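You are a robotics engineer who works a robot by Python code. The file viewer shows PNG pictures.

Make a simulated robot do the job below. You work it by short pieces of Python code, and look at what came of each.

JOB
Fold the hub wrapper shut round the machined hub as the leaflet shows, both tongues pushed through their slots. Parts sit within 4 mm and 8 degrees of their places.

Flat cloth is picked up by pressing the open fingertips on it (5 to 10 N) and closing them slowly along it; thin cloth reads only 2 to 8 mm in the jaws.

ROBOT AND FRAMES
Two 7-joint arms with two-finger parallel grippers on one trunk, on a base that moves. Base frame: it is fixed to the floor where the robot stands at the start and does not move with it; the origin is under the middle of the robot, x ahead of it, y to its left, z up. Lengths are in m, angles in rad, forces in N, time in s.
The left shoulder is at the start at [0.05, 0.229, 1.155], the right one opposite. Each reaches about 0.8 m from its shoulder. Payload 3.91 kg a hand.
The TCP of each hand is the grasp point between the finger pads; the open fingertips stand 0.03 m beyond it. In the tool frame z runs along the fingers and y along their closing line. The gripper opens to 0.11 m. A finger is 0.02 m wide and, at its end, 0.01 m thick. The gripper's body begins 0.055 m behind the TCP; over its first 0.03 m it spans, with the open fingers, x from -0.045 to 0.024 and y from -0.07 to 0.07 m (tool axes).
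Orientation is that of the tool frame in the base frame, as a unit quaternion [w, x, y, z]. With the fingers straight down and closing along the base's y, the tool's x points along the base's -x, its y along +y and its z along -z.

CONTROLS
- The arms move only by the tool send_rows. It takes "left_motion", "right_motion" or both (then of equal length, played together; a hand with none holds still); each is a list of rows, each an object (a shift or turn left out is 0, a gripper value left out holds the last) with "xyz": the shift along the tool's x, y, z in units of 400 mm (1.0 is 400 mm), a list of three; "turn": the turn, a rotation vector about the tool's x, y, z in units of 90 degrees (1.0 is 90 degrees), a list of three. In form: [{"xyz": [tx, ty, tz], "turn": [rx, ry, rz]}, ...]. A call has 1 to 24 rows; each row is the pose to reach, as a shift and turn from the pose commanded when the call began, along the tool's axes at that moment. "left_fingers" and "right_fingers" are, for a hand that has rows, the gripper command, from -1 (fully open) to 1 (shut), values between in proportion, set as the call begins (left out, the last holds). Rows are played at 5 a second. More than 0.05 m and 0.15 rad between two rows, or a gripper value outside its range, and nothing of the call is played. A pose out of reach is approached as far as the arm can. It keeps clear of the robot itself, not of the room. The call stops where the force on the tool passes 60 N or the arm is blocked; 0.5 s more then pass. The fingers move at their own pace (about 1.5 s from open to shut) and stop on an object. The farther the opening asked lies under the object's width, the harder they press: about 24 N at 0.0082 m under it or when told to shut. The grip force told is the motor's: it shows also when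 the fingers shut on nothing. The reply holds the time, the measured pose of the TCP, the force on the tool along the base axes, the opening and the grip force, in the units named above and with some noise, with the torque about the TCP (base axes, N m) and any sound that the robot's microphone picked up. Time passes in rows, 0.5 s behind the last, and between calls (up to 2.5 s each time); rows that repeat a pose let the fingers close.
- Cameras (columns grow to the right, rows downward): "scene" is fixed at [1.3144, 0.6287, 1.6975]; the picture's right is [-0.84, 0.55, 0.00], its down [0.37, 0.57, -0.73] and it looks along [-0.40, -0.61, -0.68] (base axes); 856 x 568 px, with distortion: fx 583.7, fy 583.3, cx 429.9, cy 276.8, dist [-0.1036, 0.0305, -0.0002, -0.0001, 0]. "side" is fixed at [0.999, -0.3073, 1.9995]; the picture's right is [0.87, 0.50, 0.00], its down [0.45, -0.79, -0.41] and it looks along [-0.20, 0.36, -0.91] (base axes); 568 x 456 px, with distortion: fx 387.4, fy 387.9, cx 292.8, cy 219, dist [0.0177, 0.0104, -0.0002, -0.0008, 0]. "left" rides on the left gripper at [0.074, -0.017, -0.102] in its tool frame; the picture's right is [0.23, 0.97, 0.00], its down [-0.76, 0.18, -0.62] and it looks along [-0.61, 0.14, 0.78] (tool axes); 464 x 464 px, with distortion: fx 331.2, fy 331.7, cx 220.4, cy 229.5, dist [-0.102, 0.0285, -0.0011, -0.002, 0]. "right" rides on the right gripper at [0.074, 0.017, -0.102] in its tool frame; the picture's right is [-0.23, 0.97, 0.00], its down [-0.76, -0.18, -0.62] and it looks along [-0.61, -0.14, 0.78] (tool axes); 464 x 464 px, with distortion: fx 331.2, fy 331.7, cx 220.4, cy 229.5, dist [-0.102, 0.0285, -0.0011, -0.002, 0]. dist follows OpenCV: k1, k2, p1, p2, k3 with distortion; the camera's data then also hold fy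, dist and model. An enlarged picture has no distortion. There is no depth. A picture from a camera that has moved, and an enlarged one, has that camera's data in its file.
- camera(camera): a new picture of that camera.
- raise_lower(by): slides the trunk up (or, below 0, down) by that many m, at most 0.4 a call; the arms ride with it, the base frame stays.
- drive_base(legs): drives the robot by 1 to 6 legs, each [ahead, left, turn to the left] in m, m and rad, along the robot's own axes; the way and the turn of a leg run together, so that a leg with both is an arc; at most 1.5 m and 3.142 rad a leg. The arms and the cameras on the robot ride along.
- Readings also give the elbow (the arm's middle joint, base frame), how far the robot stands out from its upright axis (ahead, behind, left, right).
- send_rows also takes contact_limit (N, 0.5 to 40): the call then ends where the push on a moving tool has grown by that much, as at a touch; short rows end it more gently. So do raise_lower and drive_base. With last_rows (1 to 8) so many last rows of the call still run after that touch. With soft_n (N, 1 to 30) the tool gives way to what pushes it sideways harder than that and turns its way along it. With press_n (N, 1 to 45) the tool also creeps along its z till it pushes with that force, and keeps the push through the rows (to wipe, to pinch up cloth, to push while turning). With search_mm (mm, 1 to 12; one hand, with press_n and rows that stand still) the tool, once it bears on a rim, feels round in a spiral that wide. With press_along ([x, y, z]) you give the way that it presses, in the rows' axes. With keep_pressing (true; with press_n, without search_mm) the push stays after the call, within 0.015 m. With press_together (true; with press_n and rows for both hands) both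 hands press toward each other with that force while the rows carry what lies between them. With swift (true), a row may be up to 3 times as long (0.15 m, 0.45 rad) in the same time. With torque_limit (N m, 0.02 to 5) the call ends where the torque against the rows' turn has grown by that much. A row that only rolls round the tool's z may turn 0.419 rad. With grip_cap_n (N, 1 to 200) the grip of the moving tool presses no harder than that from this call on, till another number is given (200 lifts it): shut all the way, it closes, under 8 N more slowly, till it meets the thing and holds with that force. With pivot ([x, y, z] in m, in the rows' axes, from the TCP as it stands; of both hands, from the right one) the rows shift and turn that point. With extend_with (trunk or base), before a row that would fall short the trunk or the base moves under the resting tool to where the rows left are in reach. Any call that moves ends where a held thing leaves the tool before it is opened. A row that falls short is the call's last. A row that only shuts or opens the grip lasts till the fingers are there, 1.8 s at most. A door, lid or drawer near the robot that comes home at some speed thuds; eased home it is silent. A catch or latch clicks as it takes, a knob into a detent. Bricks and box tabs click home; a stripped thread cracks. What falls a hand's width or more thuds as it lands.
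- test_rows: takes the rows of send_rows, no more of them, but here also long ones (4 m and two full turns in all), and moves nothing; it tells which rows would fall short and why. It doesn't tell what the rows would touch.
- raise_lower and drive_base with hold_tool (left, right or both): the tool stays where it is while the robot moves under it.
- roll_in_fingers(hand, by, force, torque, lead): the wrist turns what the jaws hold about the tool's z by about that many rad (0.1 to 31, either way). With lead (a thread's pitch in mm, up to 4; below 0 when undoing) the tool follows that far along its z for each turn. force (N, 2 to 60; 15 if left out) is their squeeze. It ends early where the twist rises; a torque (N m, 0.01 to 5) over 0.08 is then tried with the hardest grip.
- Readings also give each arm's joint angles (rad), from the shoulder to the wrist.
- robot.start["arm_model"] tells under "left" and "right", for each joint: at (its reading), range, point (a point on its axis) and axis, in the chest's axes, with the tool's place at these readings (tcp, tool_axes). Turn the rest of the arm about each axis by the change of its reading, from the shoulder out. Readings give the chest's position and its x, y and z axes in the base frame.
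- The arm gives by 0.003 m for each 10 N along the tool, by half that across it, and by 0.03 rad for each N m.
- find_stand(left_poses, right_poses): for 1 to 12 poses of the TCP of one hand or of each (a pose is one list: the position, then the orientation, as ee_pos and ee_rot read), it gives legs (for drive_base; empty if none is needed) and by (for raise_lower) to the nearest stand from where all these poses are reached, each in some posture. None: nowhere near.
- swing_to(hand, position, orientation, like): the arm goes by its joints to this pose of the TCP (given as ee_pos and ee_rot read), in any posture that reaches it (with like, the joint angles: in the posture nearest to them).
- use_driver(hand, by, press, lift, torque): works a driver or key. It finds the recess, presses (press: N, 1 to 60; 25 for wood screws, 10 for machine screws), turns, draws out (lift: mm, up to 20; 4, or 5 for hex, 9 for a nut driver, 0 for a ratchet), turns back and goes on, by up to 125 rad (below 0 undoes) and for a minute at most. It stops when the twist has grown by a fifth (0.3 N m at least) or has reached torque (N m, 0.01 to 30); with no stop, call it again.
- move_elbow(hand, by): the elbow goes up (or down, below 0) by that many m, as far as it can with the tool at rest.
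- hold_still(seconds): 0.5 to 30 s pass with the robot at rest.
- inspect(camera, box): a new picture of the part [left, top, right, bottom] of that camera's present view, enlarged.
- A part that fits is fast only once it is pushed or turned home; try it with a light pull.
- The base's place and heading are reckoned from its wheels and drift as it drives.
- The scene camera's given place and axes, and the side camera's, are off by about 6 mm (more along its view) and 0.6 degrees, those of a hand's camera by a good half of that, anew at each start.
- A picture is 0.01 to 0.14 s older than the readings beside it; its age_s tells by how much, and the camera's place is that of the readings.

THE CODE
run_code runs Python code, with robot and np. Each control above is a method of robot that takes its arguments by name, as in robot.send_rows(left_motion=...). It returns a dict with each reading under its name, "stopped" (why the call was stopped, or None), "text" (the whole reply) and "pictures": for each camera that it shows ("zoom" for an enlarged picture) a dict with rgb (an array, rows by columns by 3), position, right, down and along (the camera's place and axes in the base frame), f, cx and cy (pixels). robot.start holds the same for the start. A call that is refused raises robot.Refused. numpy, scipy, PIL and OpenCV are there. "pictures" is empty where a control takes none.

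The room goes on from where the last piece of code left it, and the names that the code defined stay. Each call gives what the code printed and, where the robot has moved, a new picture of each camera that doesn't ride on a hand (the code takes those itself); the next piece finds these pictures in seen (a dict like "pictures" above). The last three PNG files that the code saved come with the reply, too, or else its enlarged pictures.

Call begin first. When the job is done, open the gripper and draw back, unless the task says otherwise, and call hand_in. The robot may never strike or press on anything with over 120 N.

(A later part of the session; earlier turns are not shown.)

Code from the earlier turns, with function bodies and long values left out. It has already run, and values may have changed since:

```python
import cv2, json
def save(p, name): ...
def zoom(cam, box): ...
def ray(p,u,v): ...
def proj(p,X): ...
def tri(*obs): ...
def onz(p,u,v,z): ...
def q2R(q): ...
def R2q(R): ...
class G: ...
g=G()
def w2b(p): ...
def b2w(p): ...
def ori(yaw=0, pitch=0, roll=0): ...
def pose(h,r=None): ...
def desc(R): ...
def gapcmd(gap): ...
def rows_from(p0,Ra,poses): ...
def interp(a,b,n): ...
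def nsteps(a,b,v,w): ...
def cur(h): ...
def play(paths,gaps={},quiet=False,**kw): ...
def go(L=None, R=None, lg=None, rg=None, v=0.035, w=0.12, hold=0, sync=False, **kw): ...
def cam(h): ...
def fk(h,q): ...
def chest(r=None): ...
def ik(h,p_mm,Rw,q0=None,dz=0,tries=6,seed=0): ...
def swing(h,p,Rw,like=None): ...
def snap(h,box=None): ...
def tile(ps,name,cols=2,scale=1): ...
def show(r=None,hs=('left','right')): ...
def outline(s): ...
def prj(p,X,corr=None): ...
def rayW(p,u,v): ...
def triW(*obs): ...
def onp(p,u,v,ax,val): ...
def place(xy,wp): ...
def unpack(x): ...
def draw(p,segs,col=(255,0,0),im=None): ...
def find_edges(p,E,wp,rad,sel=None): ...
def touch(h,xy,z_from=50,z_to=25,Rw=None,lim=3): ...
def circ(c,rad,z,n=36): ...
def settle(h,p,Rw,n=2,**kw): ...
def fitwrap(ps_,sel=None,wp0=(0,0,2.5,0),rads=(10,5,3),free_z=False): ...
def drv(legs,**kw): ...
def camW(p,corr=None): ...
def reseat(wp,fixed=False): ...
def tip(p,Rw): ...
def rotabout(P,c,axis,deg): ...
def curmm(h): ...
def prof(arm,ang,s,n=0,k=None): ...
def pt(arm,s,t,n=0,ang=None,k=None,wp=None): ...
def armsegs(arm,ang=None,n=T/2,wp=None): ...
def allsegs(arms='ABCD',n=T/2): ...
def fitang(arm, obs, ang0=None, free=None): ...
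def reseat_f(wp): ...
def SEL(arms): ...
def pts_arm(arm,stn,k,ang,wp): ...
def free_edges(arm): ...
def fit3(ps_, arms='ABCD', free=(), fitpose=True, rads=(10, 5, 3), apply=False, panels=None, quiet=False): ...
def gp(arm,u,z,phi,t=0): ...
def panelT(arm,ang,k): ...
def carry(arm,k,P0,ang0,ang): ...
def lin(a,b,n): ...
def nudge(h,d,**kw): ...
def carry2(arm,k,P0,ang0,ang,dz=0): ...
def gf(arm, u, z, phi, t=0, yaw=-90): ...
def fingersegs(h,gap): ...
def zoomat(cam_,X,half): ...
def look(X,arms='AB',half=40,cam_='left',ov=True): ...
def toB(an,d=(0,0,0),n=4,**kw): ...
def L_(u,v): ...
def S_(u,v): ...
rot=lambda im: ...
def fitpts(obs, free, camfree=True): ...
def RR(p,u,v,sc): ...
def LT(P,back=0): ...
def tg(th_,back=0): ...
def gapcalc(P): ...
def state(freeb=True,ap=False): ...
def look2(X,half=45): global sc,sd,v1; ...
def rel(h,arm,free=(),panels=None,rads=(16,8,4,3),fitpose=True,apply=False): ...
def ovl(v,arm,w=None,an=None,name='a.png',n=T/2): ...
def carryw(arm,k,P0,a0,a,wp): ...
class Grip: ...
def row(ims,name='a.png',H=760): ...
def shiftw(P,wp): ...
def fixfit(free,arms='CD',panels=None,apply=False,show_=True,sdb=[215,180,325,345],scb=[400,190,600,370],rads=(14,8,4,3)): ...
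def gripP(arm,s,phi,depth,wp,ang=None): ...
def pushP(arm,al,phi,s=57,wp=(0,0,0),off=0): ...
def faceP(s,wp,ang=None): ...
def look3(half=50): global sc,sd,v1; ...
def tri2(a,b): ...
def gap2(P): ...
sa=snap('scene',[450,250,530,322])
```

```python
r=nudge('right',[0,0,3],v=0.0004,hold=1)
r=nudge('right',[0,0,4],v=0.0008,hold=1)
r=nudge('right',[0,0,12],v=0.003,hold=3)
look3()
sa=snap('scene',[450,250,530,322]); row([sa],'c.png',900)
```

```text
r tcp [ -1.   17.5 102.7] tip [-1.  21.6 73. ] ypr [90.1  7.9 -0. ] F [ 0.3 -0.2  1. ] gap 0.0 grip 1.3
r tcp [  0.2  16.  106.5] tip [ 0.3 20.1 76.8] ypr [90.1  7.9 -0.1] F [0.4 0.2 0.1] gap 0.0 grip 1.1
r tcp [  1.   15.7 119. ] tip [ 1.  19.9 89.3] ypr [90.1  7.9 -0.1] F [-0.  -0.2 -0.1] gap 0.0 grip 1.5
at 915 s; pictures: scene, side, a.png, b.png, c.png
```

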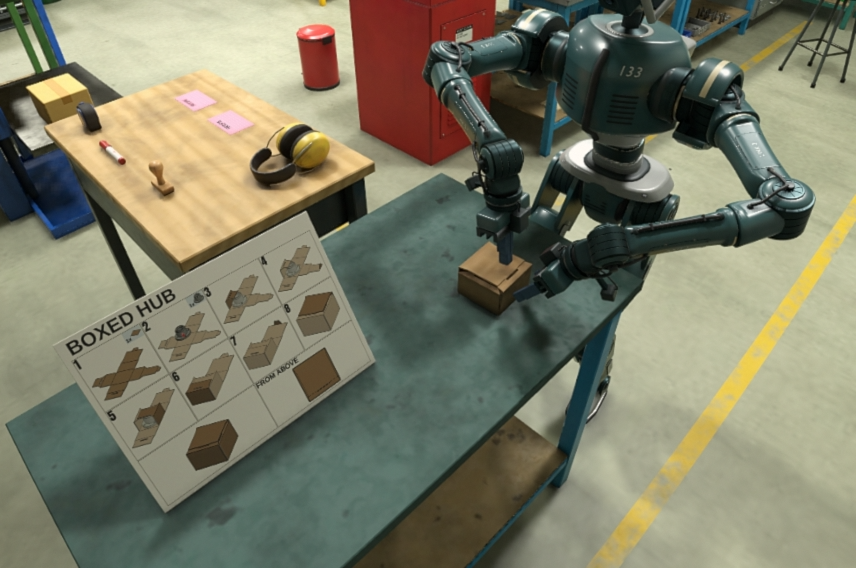

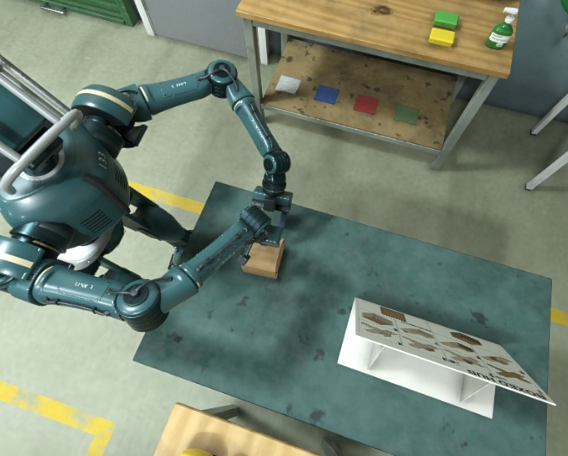

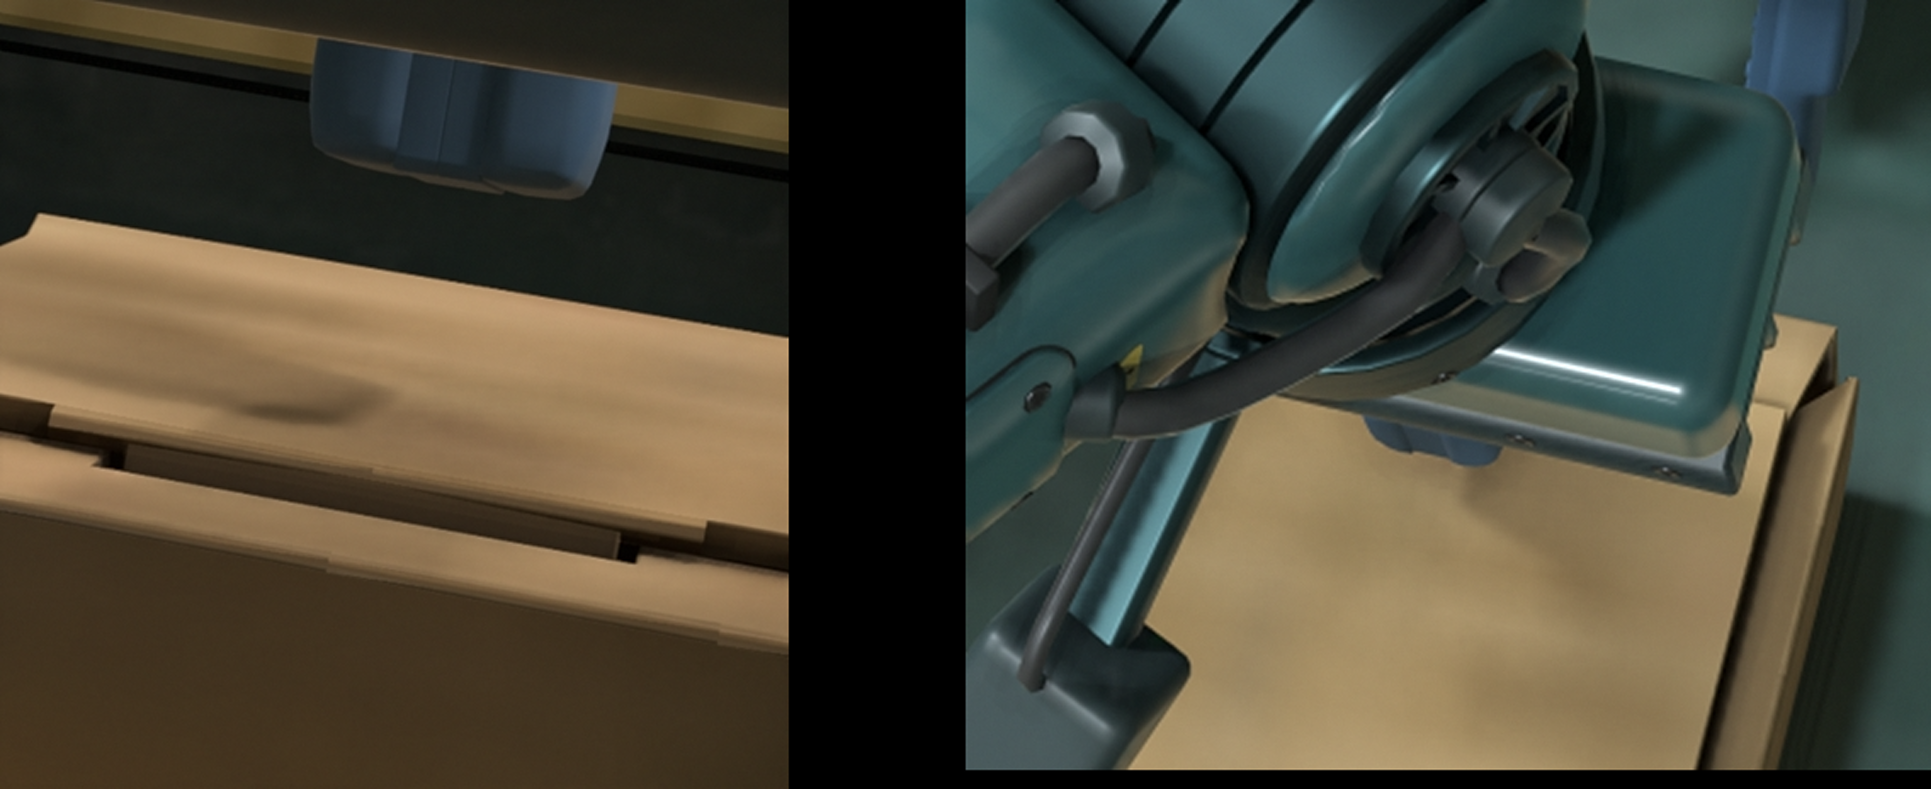

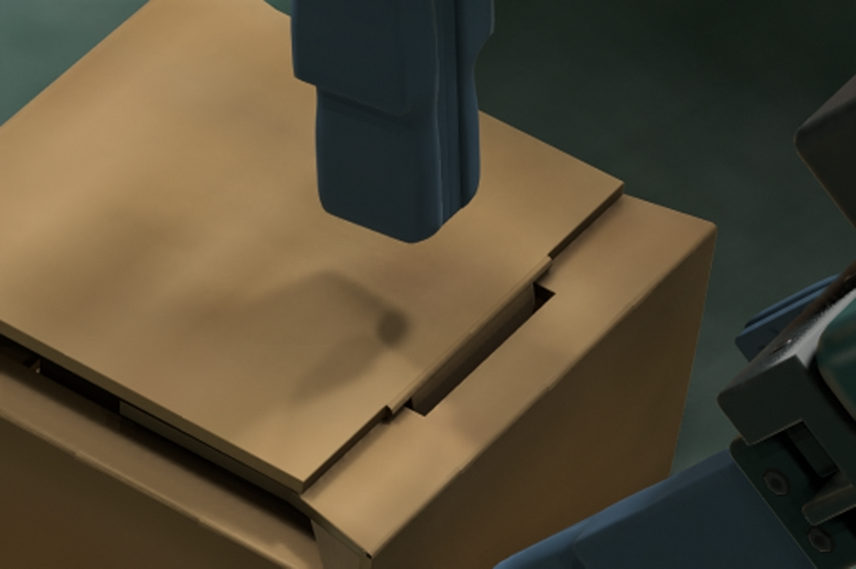

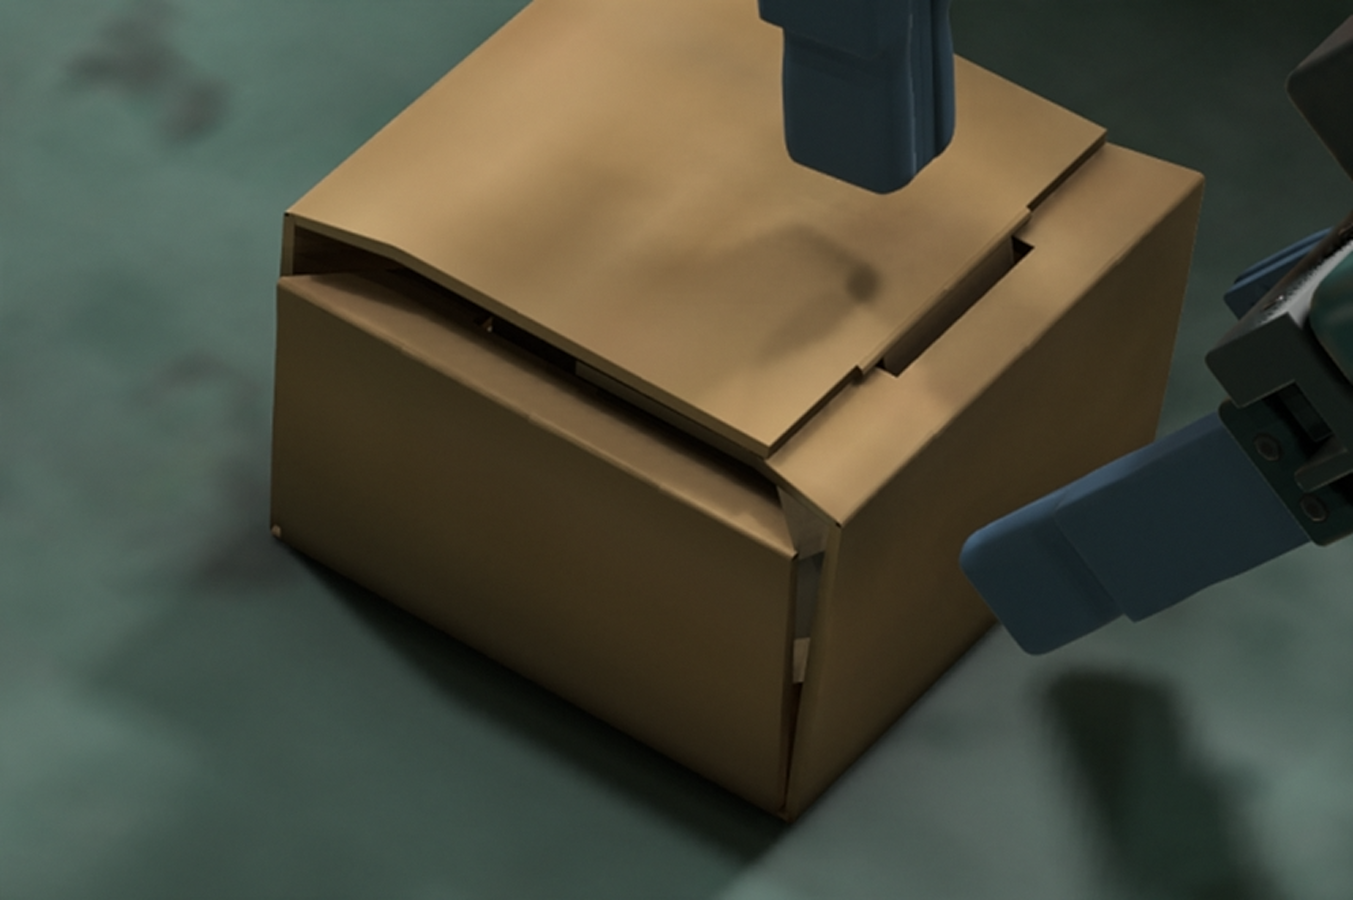

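```python
r=nudge('left',[0,35,25],v=0.01,hold=1)
r=nudge('right',[0,-10,50],v=0.012,hold=1)
r=go(L=gp('C',150,130,55),R=gp('D',150,130,55),lg=0.11,rg=0.11,v=0.025,hold=4)
sa0=snap('scene',[450,250,530,322])
r=robot.hold_still(seconds=15); g.last=r; print(r['text'][-200:])
sa=snap('scene',[450,250,530,322])
d=np.abs(cv2.GaussianBlur(np.asarray(sa['rgb']).astype(float),(0,0),1.5)-cv2.GaussianBlur(np.asarray(sa0['rgb']).astype(float),(0,0),1.5)).mean(2); print('max change',d.max(), np.percentile(d,99.9))
z=snap('scene',[465,268,505,295]); zi=(np.clip((np.asarray(z['rgb'])/255.)**0.5*1.25,0,1)*255).astype(np.uint8)
row([zi],'a.png',850)
vl=snap('left'); vr=snap('right'); sd=snap('side',[230,222,300,292])
row([rot(vl['rgb']),rot(vr['rgb']),sd],'b.png',640)
lf=snap('scene',[150,280,380,500]); row([lf,snap('scene',[445,232,545,325])],'c.png',640)
```

```text
l tcp [ -2.9 126.6 102.7] tip [ -2.8 108.1  79.1] ypr [-89.8  38.1   0.2] F [ 0.6 -0.2 -0.1] gap 0.066 grip 0.1
r tcp [  1.1   4.9 171. ] tip [  1.1   9.  141.3] ypr [90.1  7.9 -0.1] F [-0.4 -0.3  0.9] gap 0.0 grip 0.7
l tcp [ -0.1 168.1 153.9] tip [ -0.2 150.9 129.3] ypr [-90.2  34.9  -0. ] F [-0.1 -0.2 -0. ] gap 0.11 grip 0.0
r tcp [  -0.3 -168.3  154.7] tip [  -0.1 -151.1  130.1] ypr [90.2 35.  -0.4] F [-0.1  0.1  0. ] gap 0.1101 grip 0.1
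: [0.2488, -0.19, 0.249]
stands out: [0.585, 0.295, 0.534, 0.497]
chest position: [0.2494, -0.1844, 1.1717]
chest axes: [[0.9685, 0.2488, 0.0], [-0.2488, 0.9685, 0.0], [0.0, 0.0, 1.0]]
stops so far: 2
max change 2.097325364008924 0.8803665486352602
at 936 s; pictures: scene, side, a.png, b.png, c.png
```

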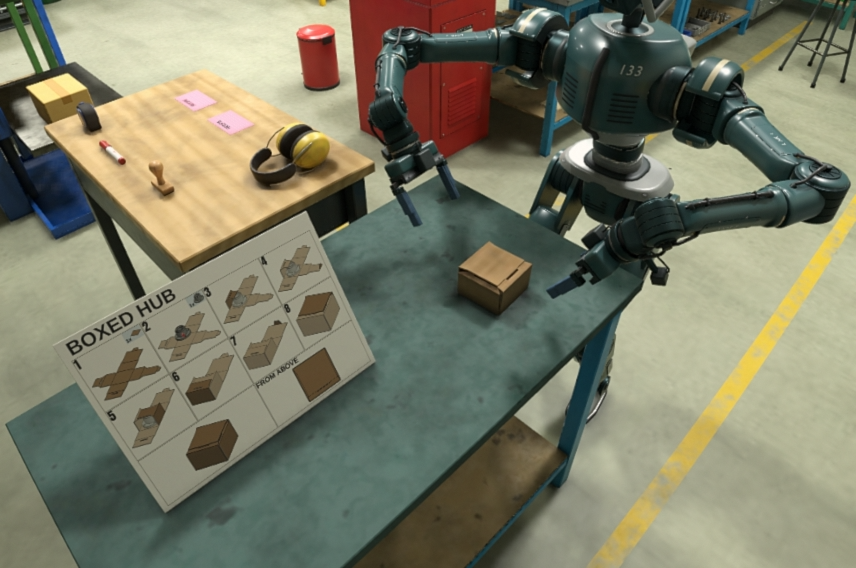

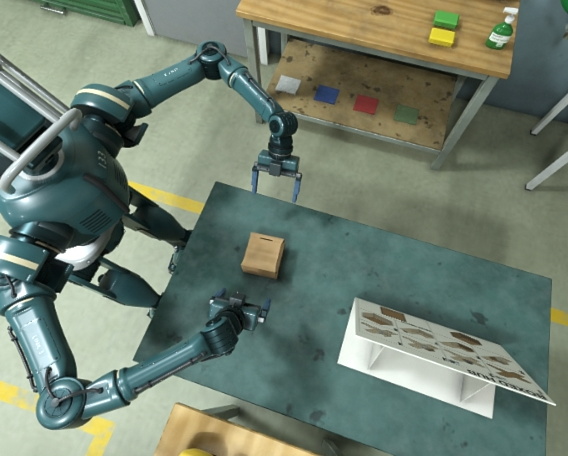

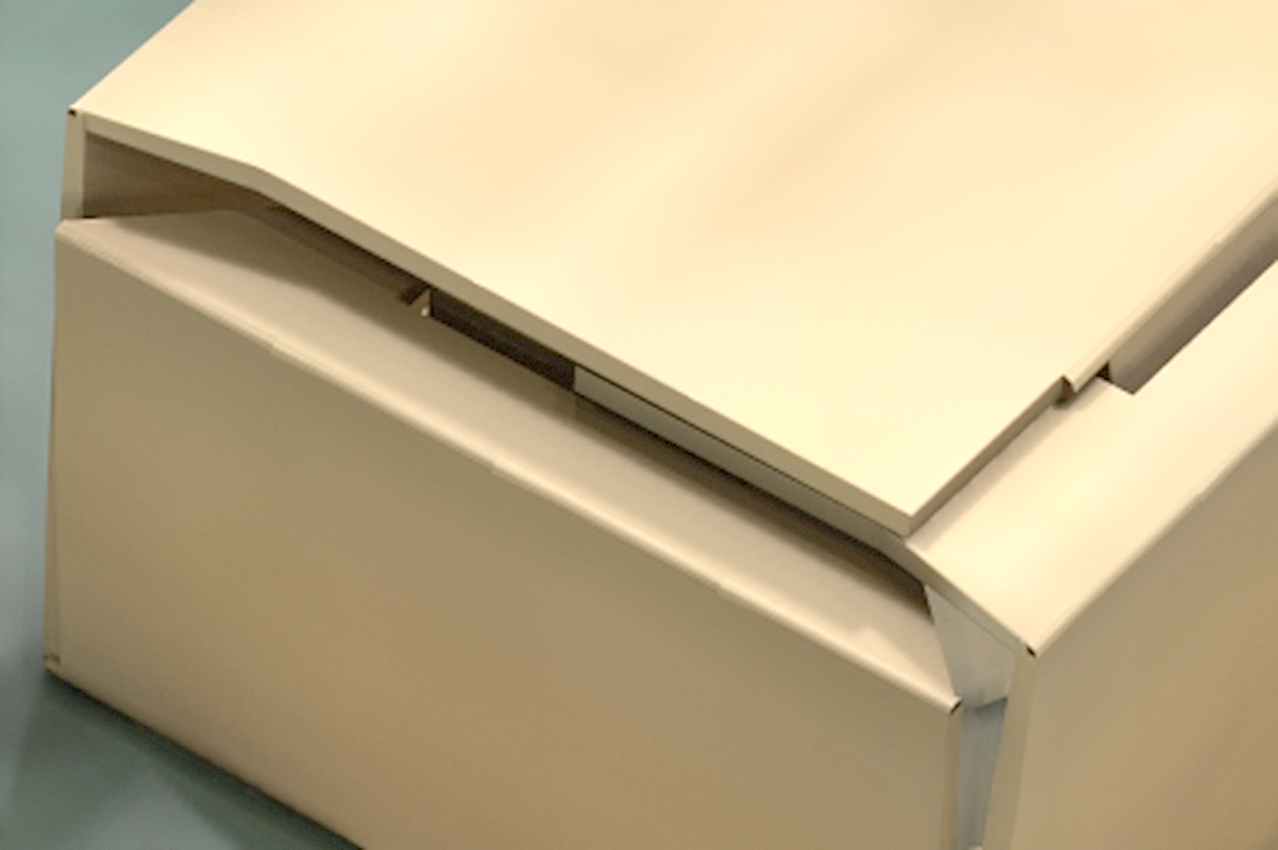

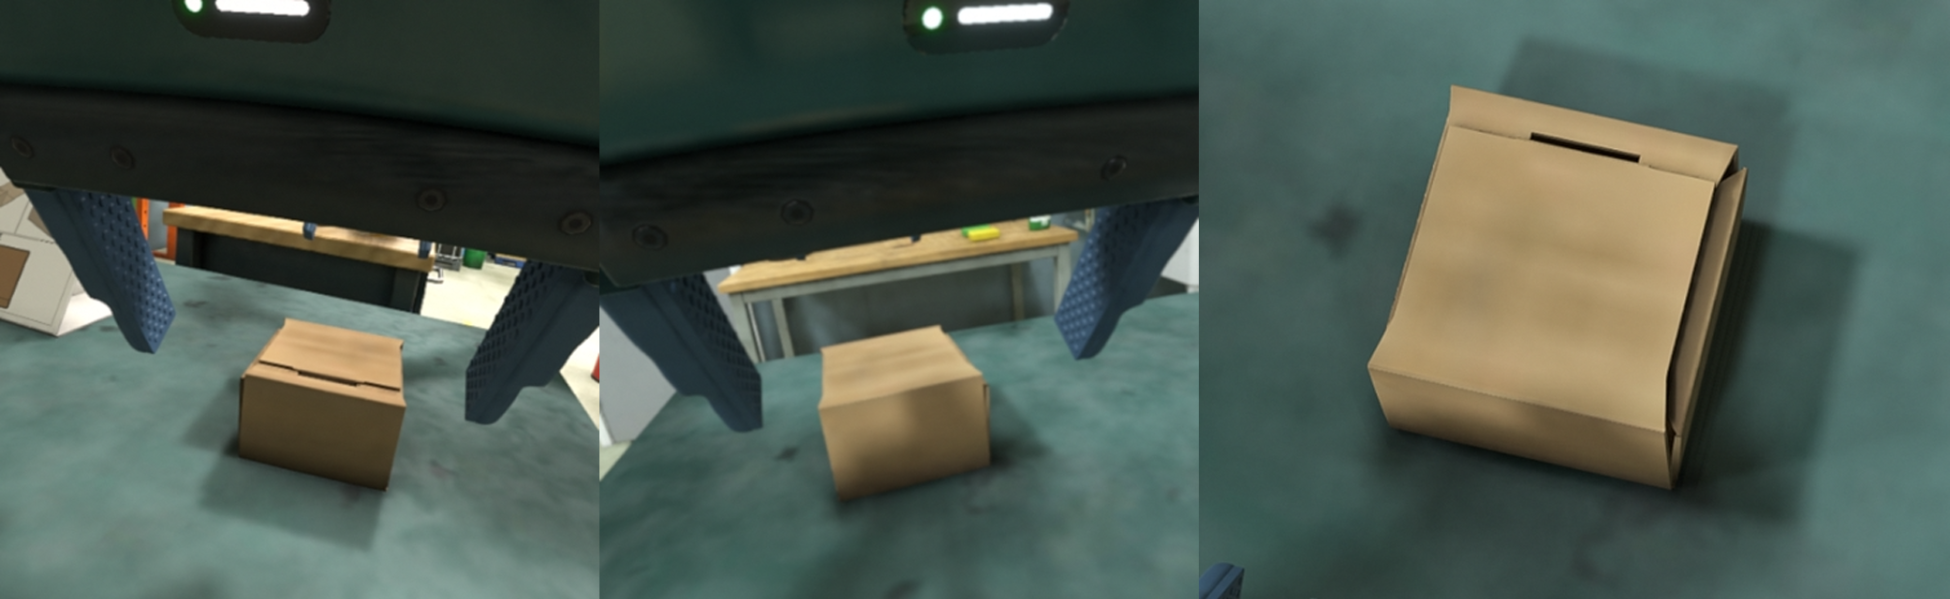

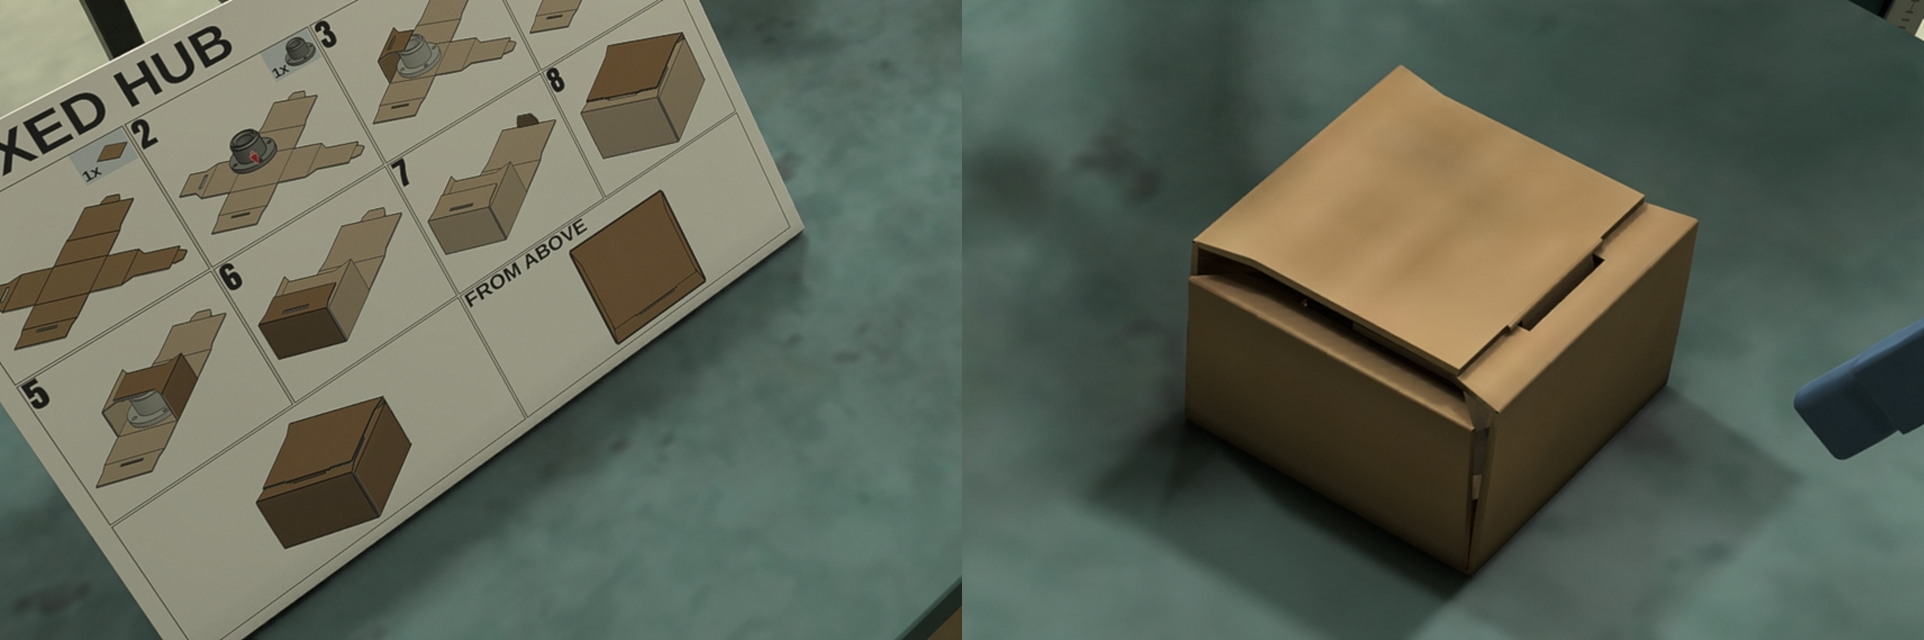

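```python
s2=snap('scene',[445,232,545,325]); ks=569/640; kd=sd['rgb'].shape[0]/600
SC=lambda u,v:(s2,(u-962)*ks,v*ks); SD=lambda u,v:(sd,(u-1199)*kd,v*kd)
Q={'Dtop+':triW(SC(1196,240),SD(1665,431)),'Dtop-':triW(SC(1401,66),SD(1368,369)),'Ctop+':triW(SC(1497,412),SD(1737,145)),'Ctop-':triW(SC(1697,219),SD(1451,86)),
   'Dbot+':triW(SC(1187,420),SD(1672,489)),'AtopC':triW(SC(1473,428),SD(1746,168)),'AtopD':triW(SC(1189,278),SD(1677,436)),'lidend+':triW(SC(1461,366),SD(1714,183)),'lidend-':triW(SC(1645,195),SD(1449,125))}
for k in Q: print(k,Q[k])
print('Cbot+',onp(*SC(1469,573),2,0.3),'Cbot-',onp(*SC(1668,384),2,0.3),'Dbot+',onp(*SC(1187,420),2,0.5),'Dbot- side',onp(*SD(1392,428),2,0.5),'Dbot+ side',onp(*SD(1672,489),2,0.5))
r=go(L=gp('C',190,190,60,t=60),R=gp('D',200,190,60,t=-60),v=0.025,hold=3)
row([snap('side',[230,222,300,292]),snap('scene',[445,232,545,325])],'a.png',640)
```

```text
Dtop+ (array([ 53.5, -50.7,  71.4]), [0.4, 0.4])
Dtop- (array([-49. , -51.7,  70.4]), [0.6, 0.6])
Ctop+ (array([53.3, 54.5, 67.7]), [0.2, 0.2])
Ctop- (array([-49.2,  53.8,  68. ]), [0.1, 0.1])
Dbot+ (array([ 53.3, -51.1,  -1.1]), [0.2, 0.2])
AtopC (array([57.4, 49.5, 61.4]), [0.1, 0.1])
AtopD (array([ 57.2, -49.1,  60.5]), [0.3, 0.3])
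lidend+ (array([48.8, 38.2, 71.7]), [0.4, 0.4])
lidend- (array([-45.3,  38.2,  71.4]), [0.0, 0.0])
Cbot+ [52.7 50.7  0.3] Cbot- [-50.1  52.3   0.3] Dbot+ [ 54.5 -50.1   0.5] Dbot- side [-48.5 -52.3   0.5] Dbot+ side [ 53.6 -51.7   0.5]
l tcp [-60.6 204.7 217.3] tip [-60.7 189.9 191.2] ypr [-89.9  29.5  -0.3] F [ 0.  -0.   0.3] gap 0.11 grip 0.0
r tcp [ -59.  -213.4  215.3] tip [ -59.1 -198.3  189.4] ypr [90.2 30.2  0.2] F [-0.  -0.2  0.2] gap 0.1101 grip 0.0
at 937 s; pictures: scene, side, a.png
```

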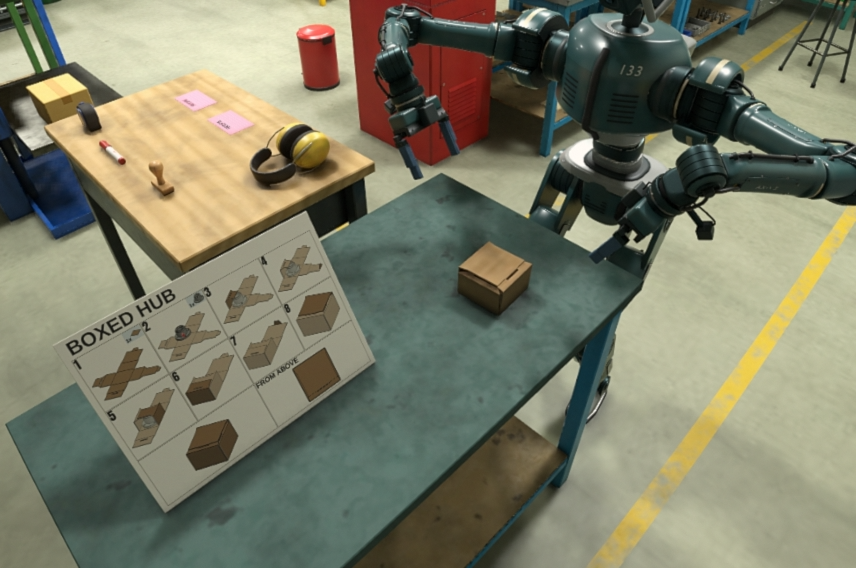

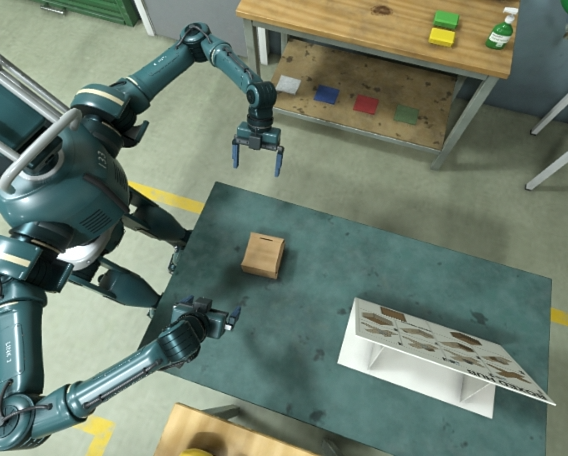

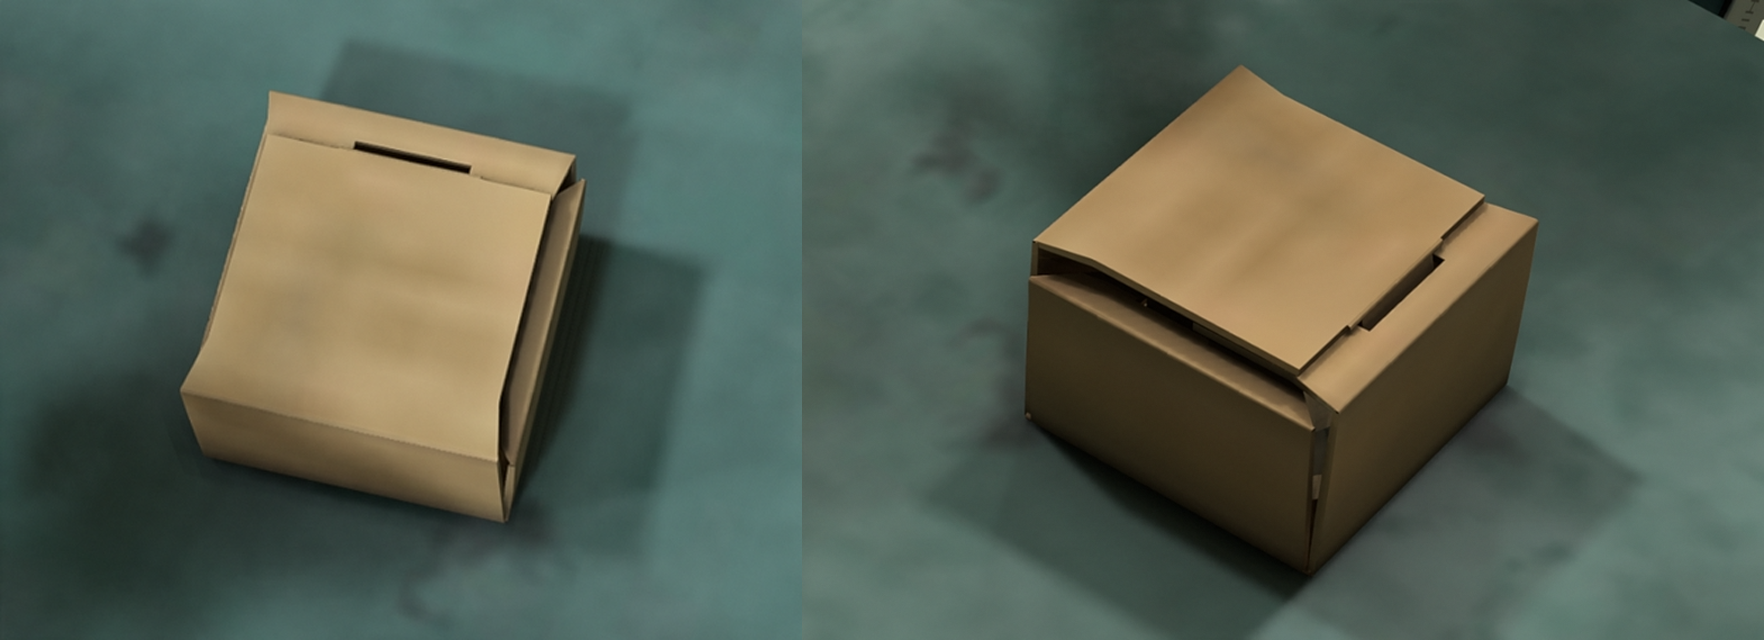

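Request:
hand_in()

```text
Handed in.
```

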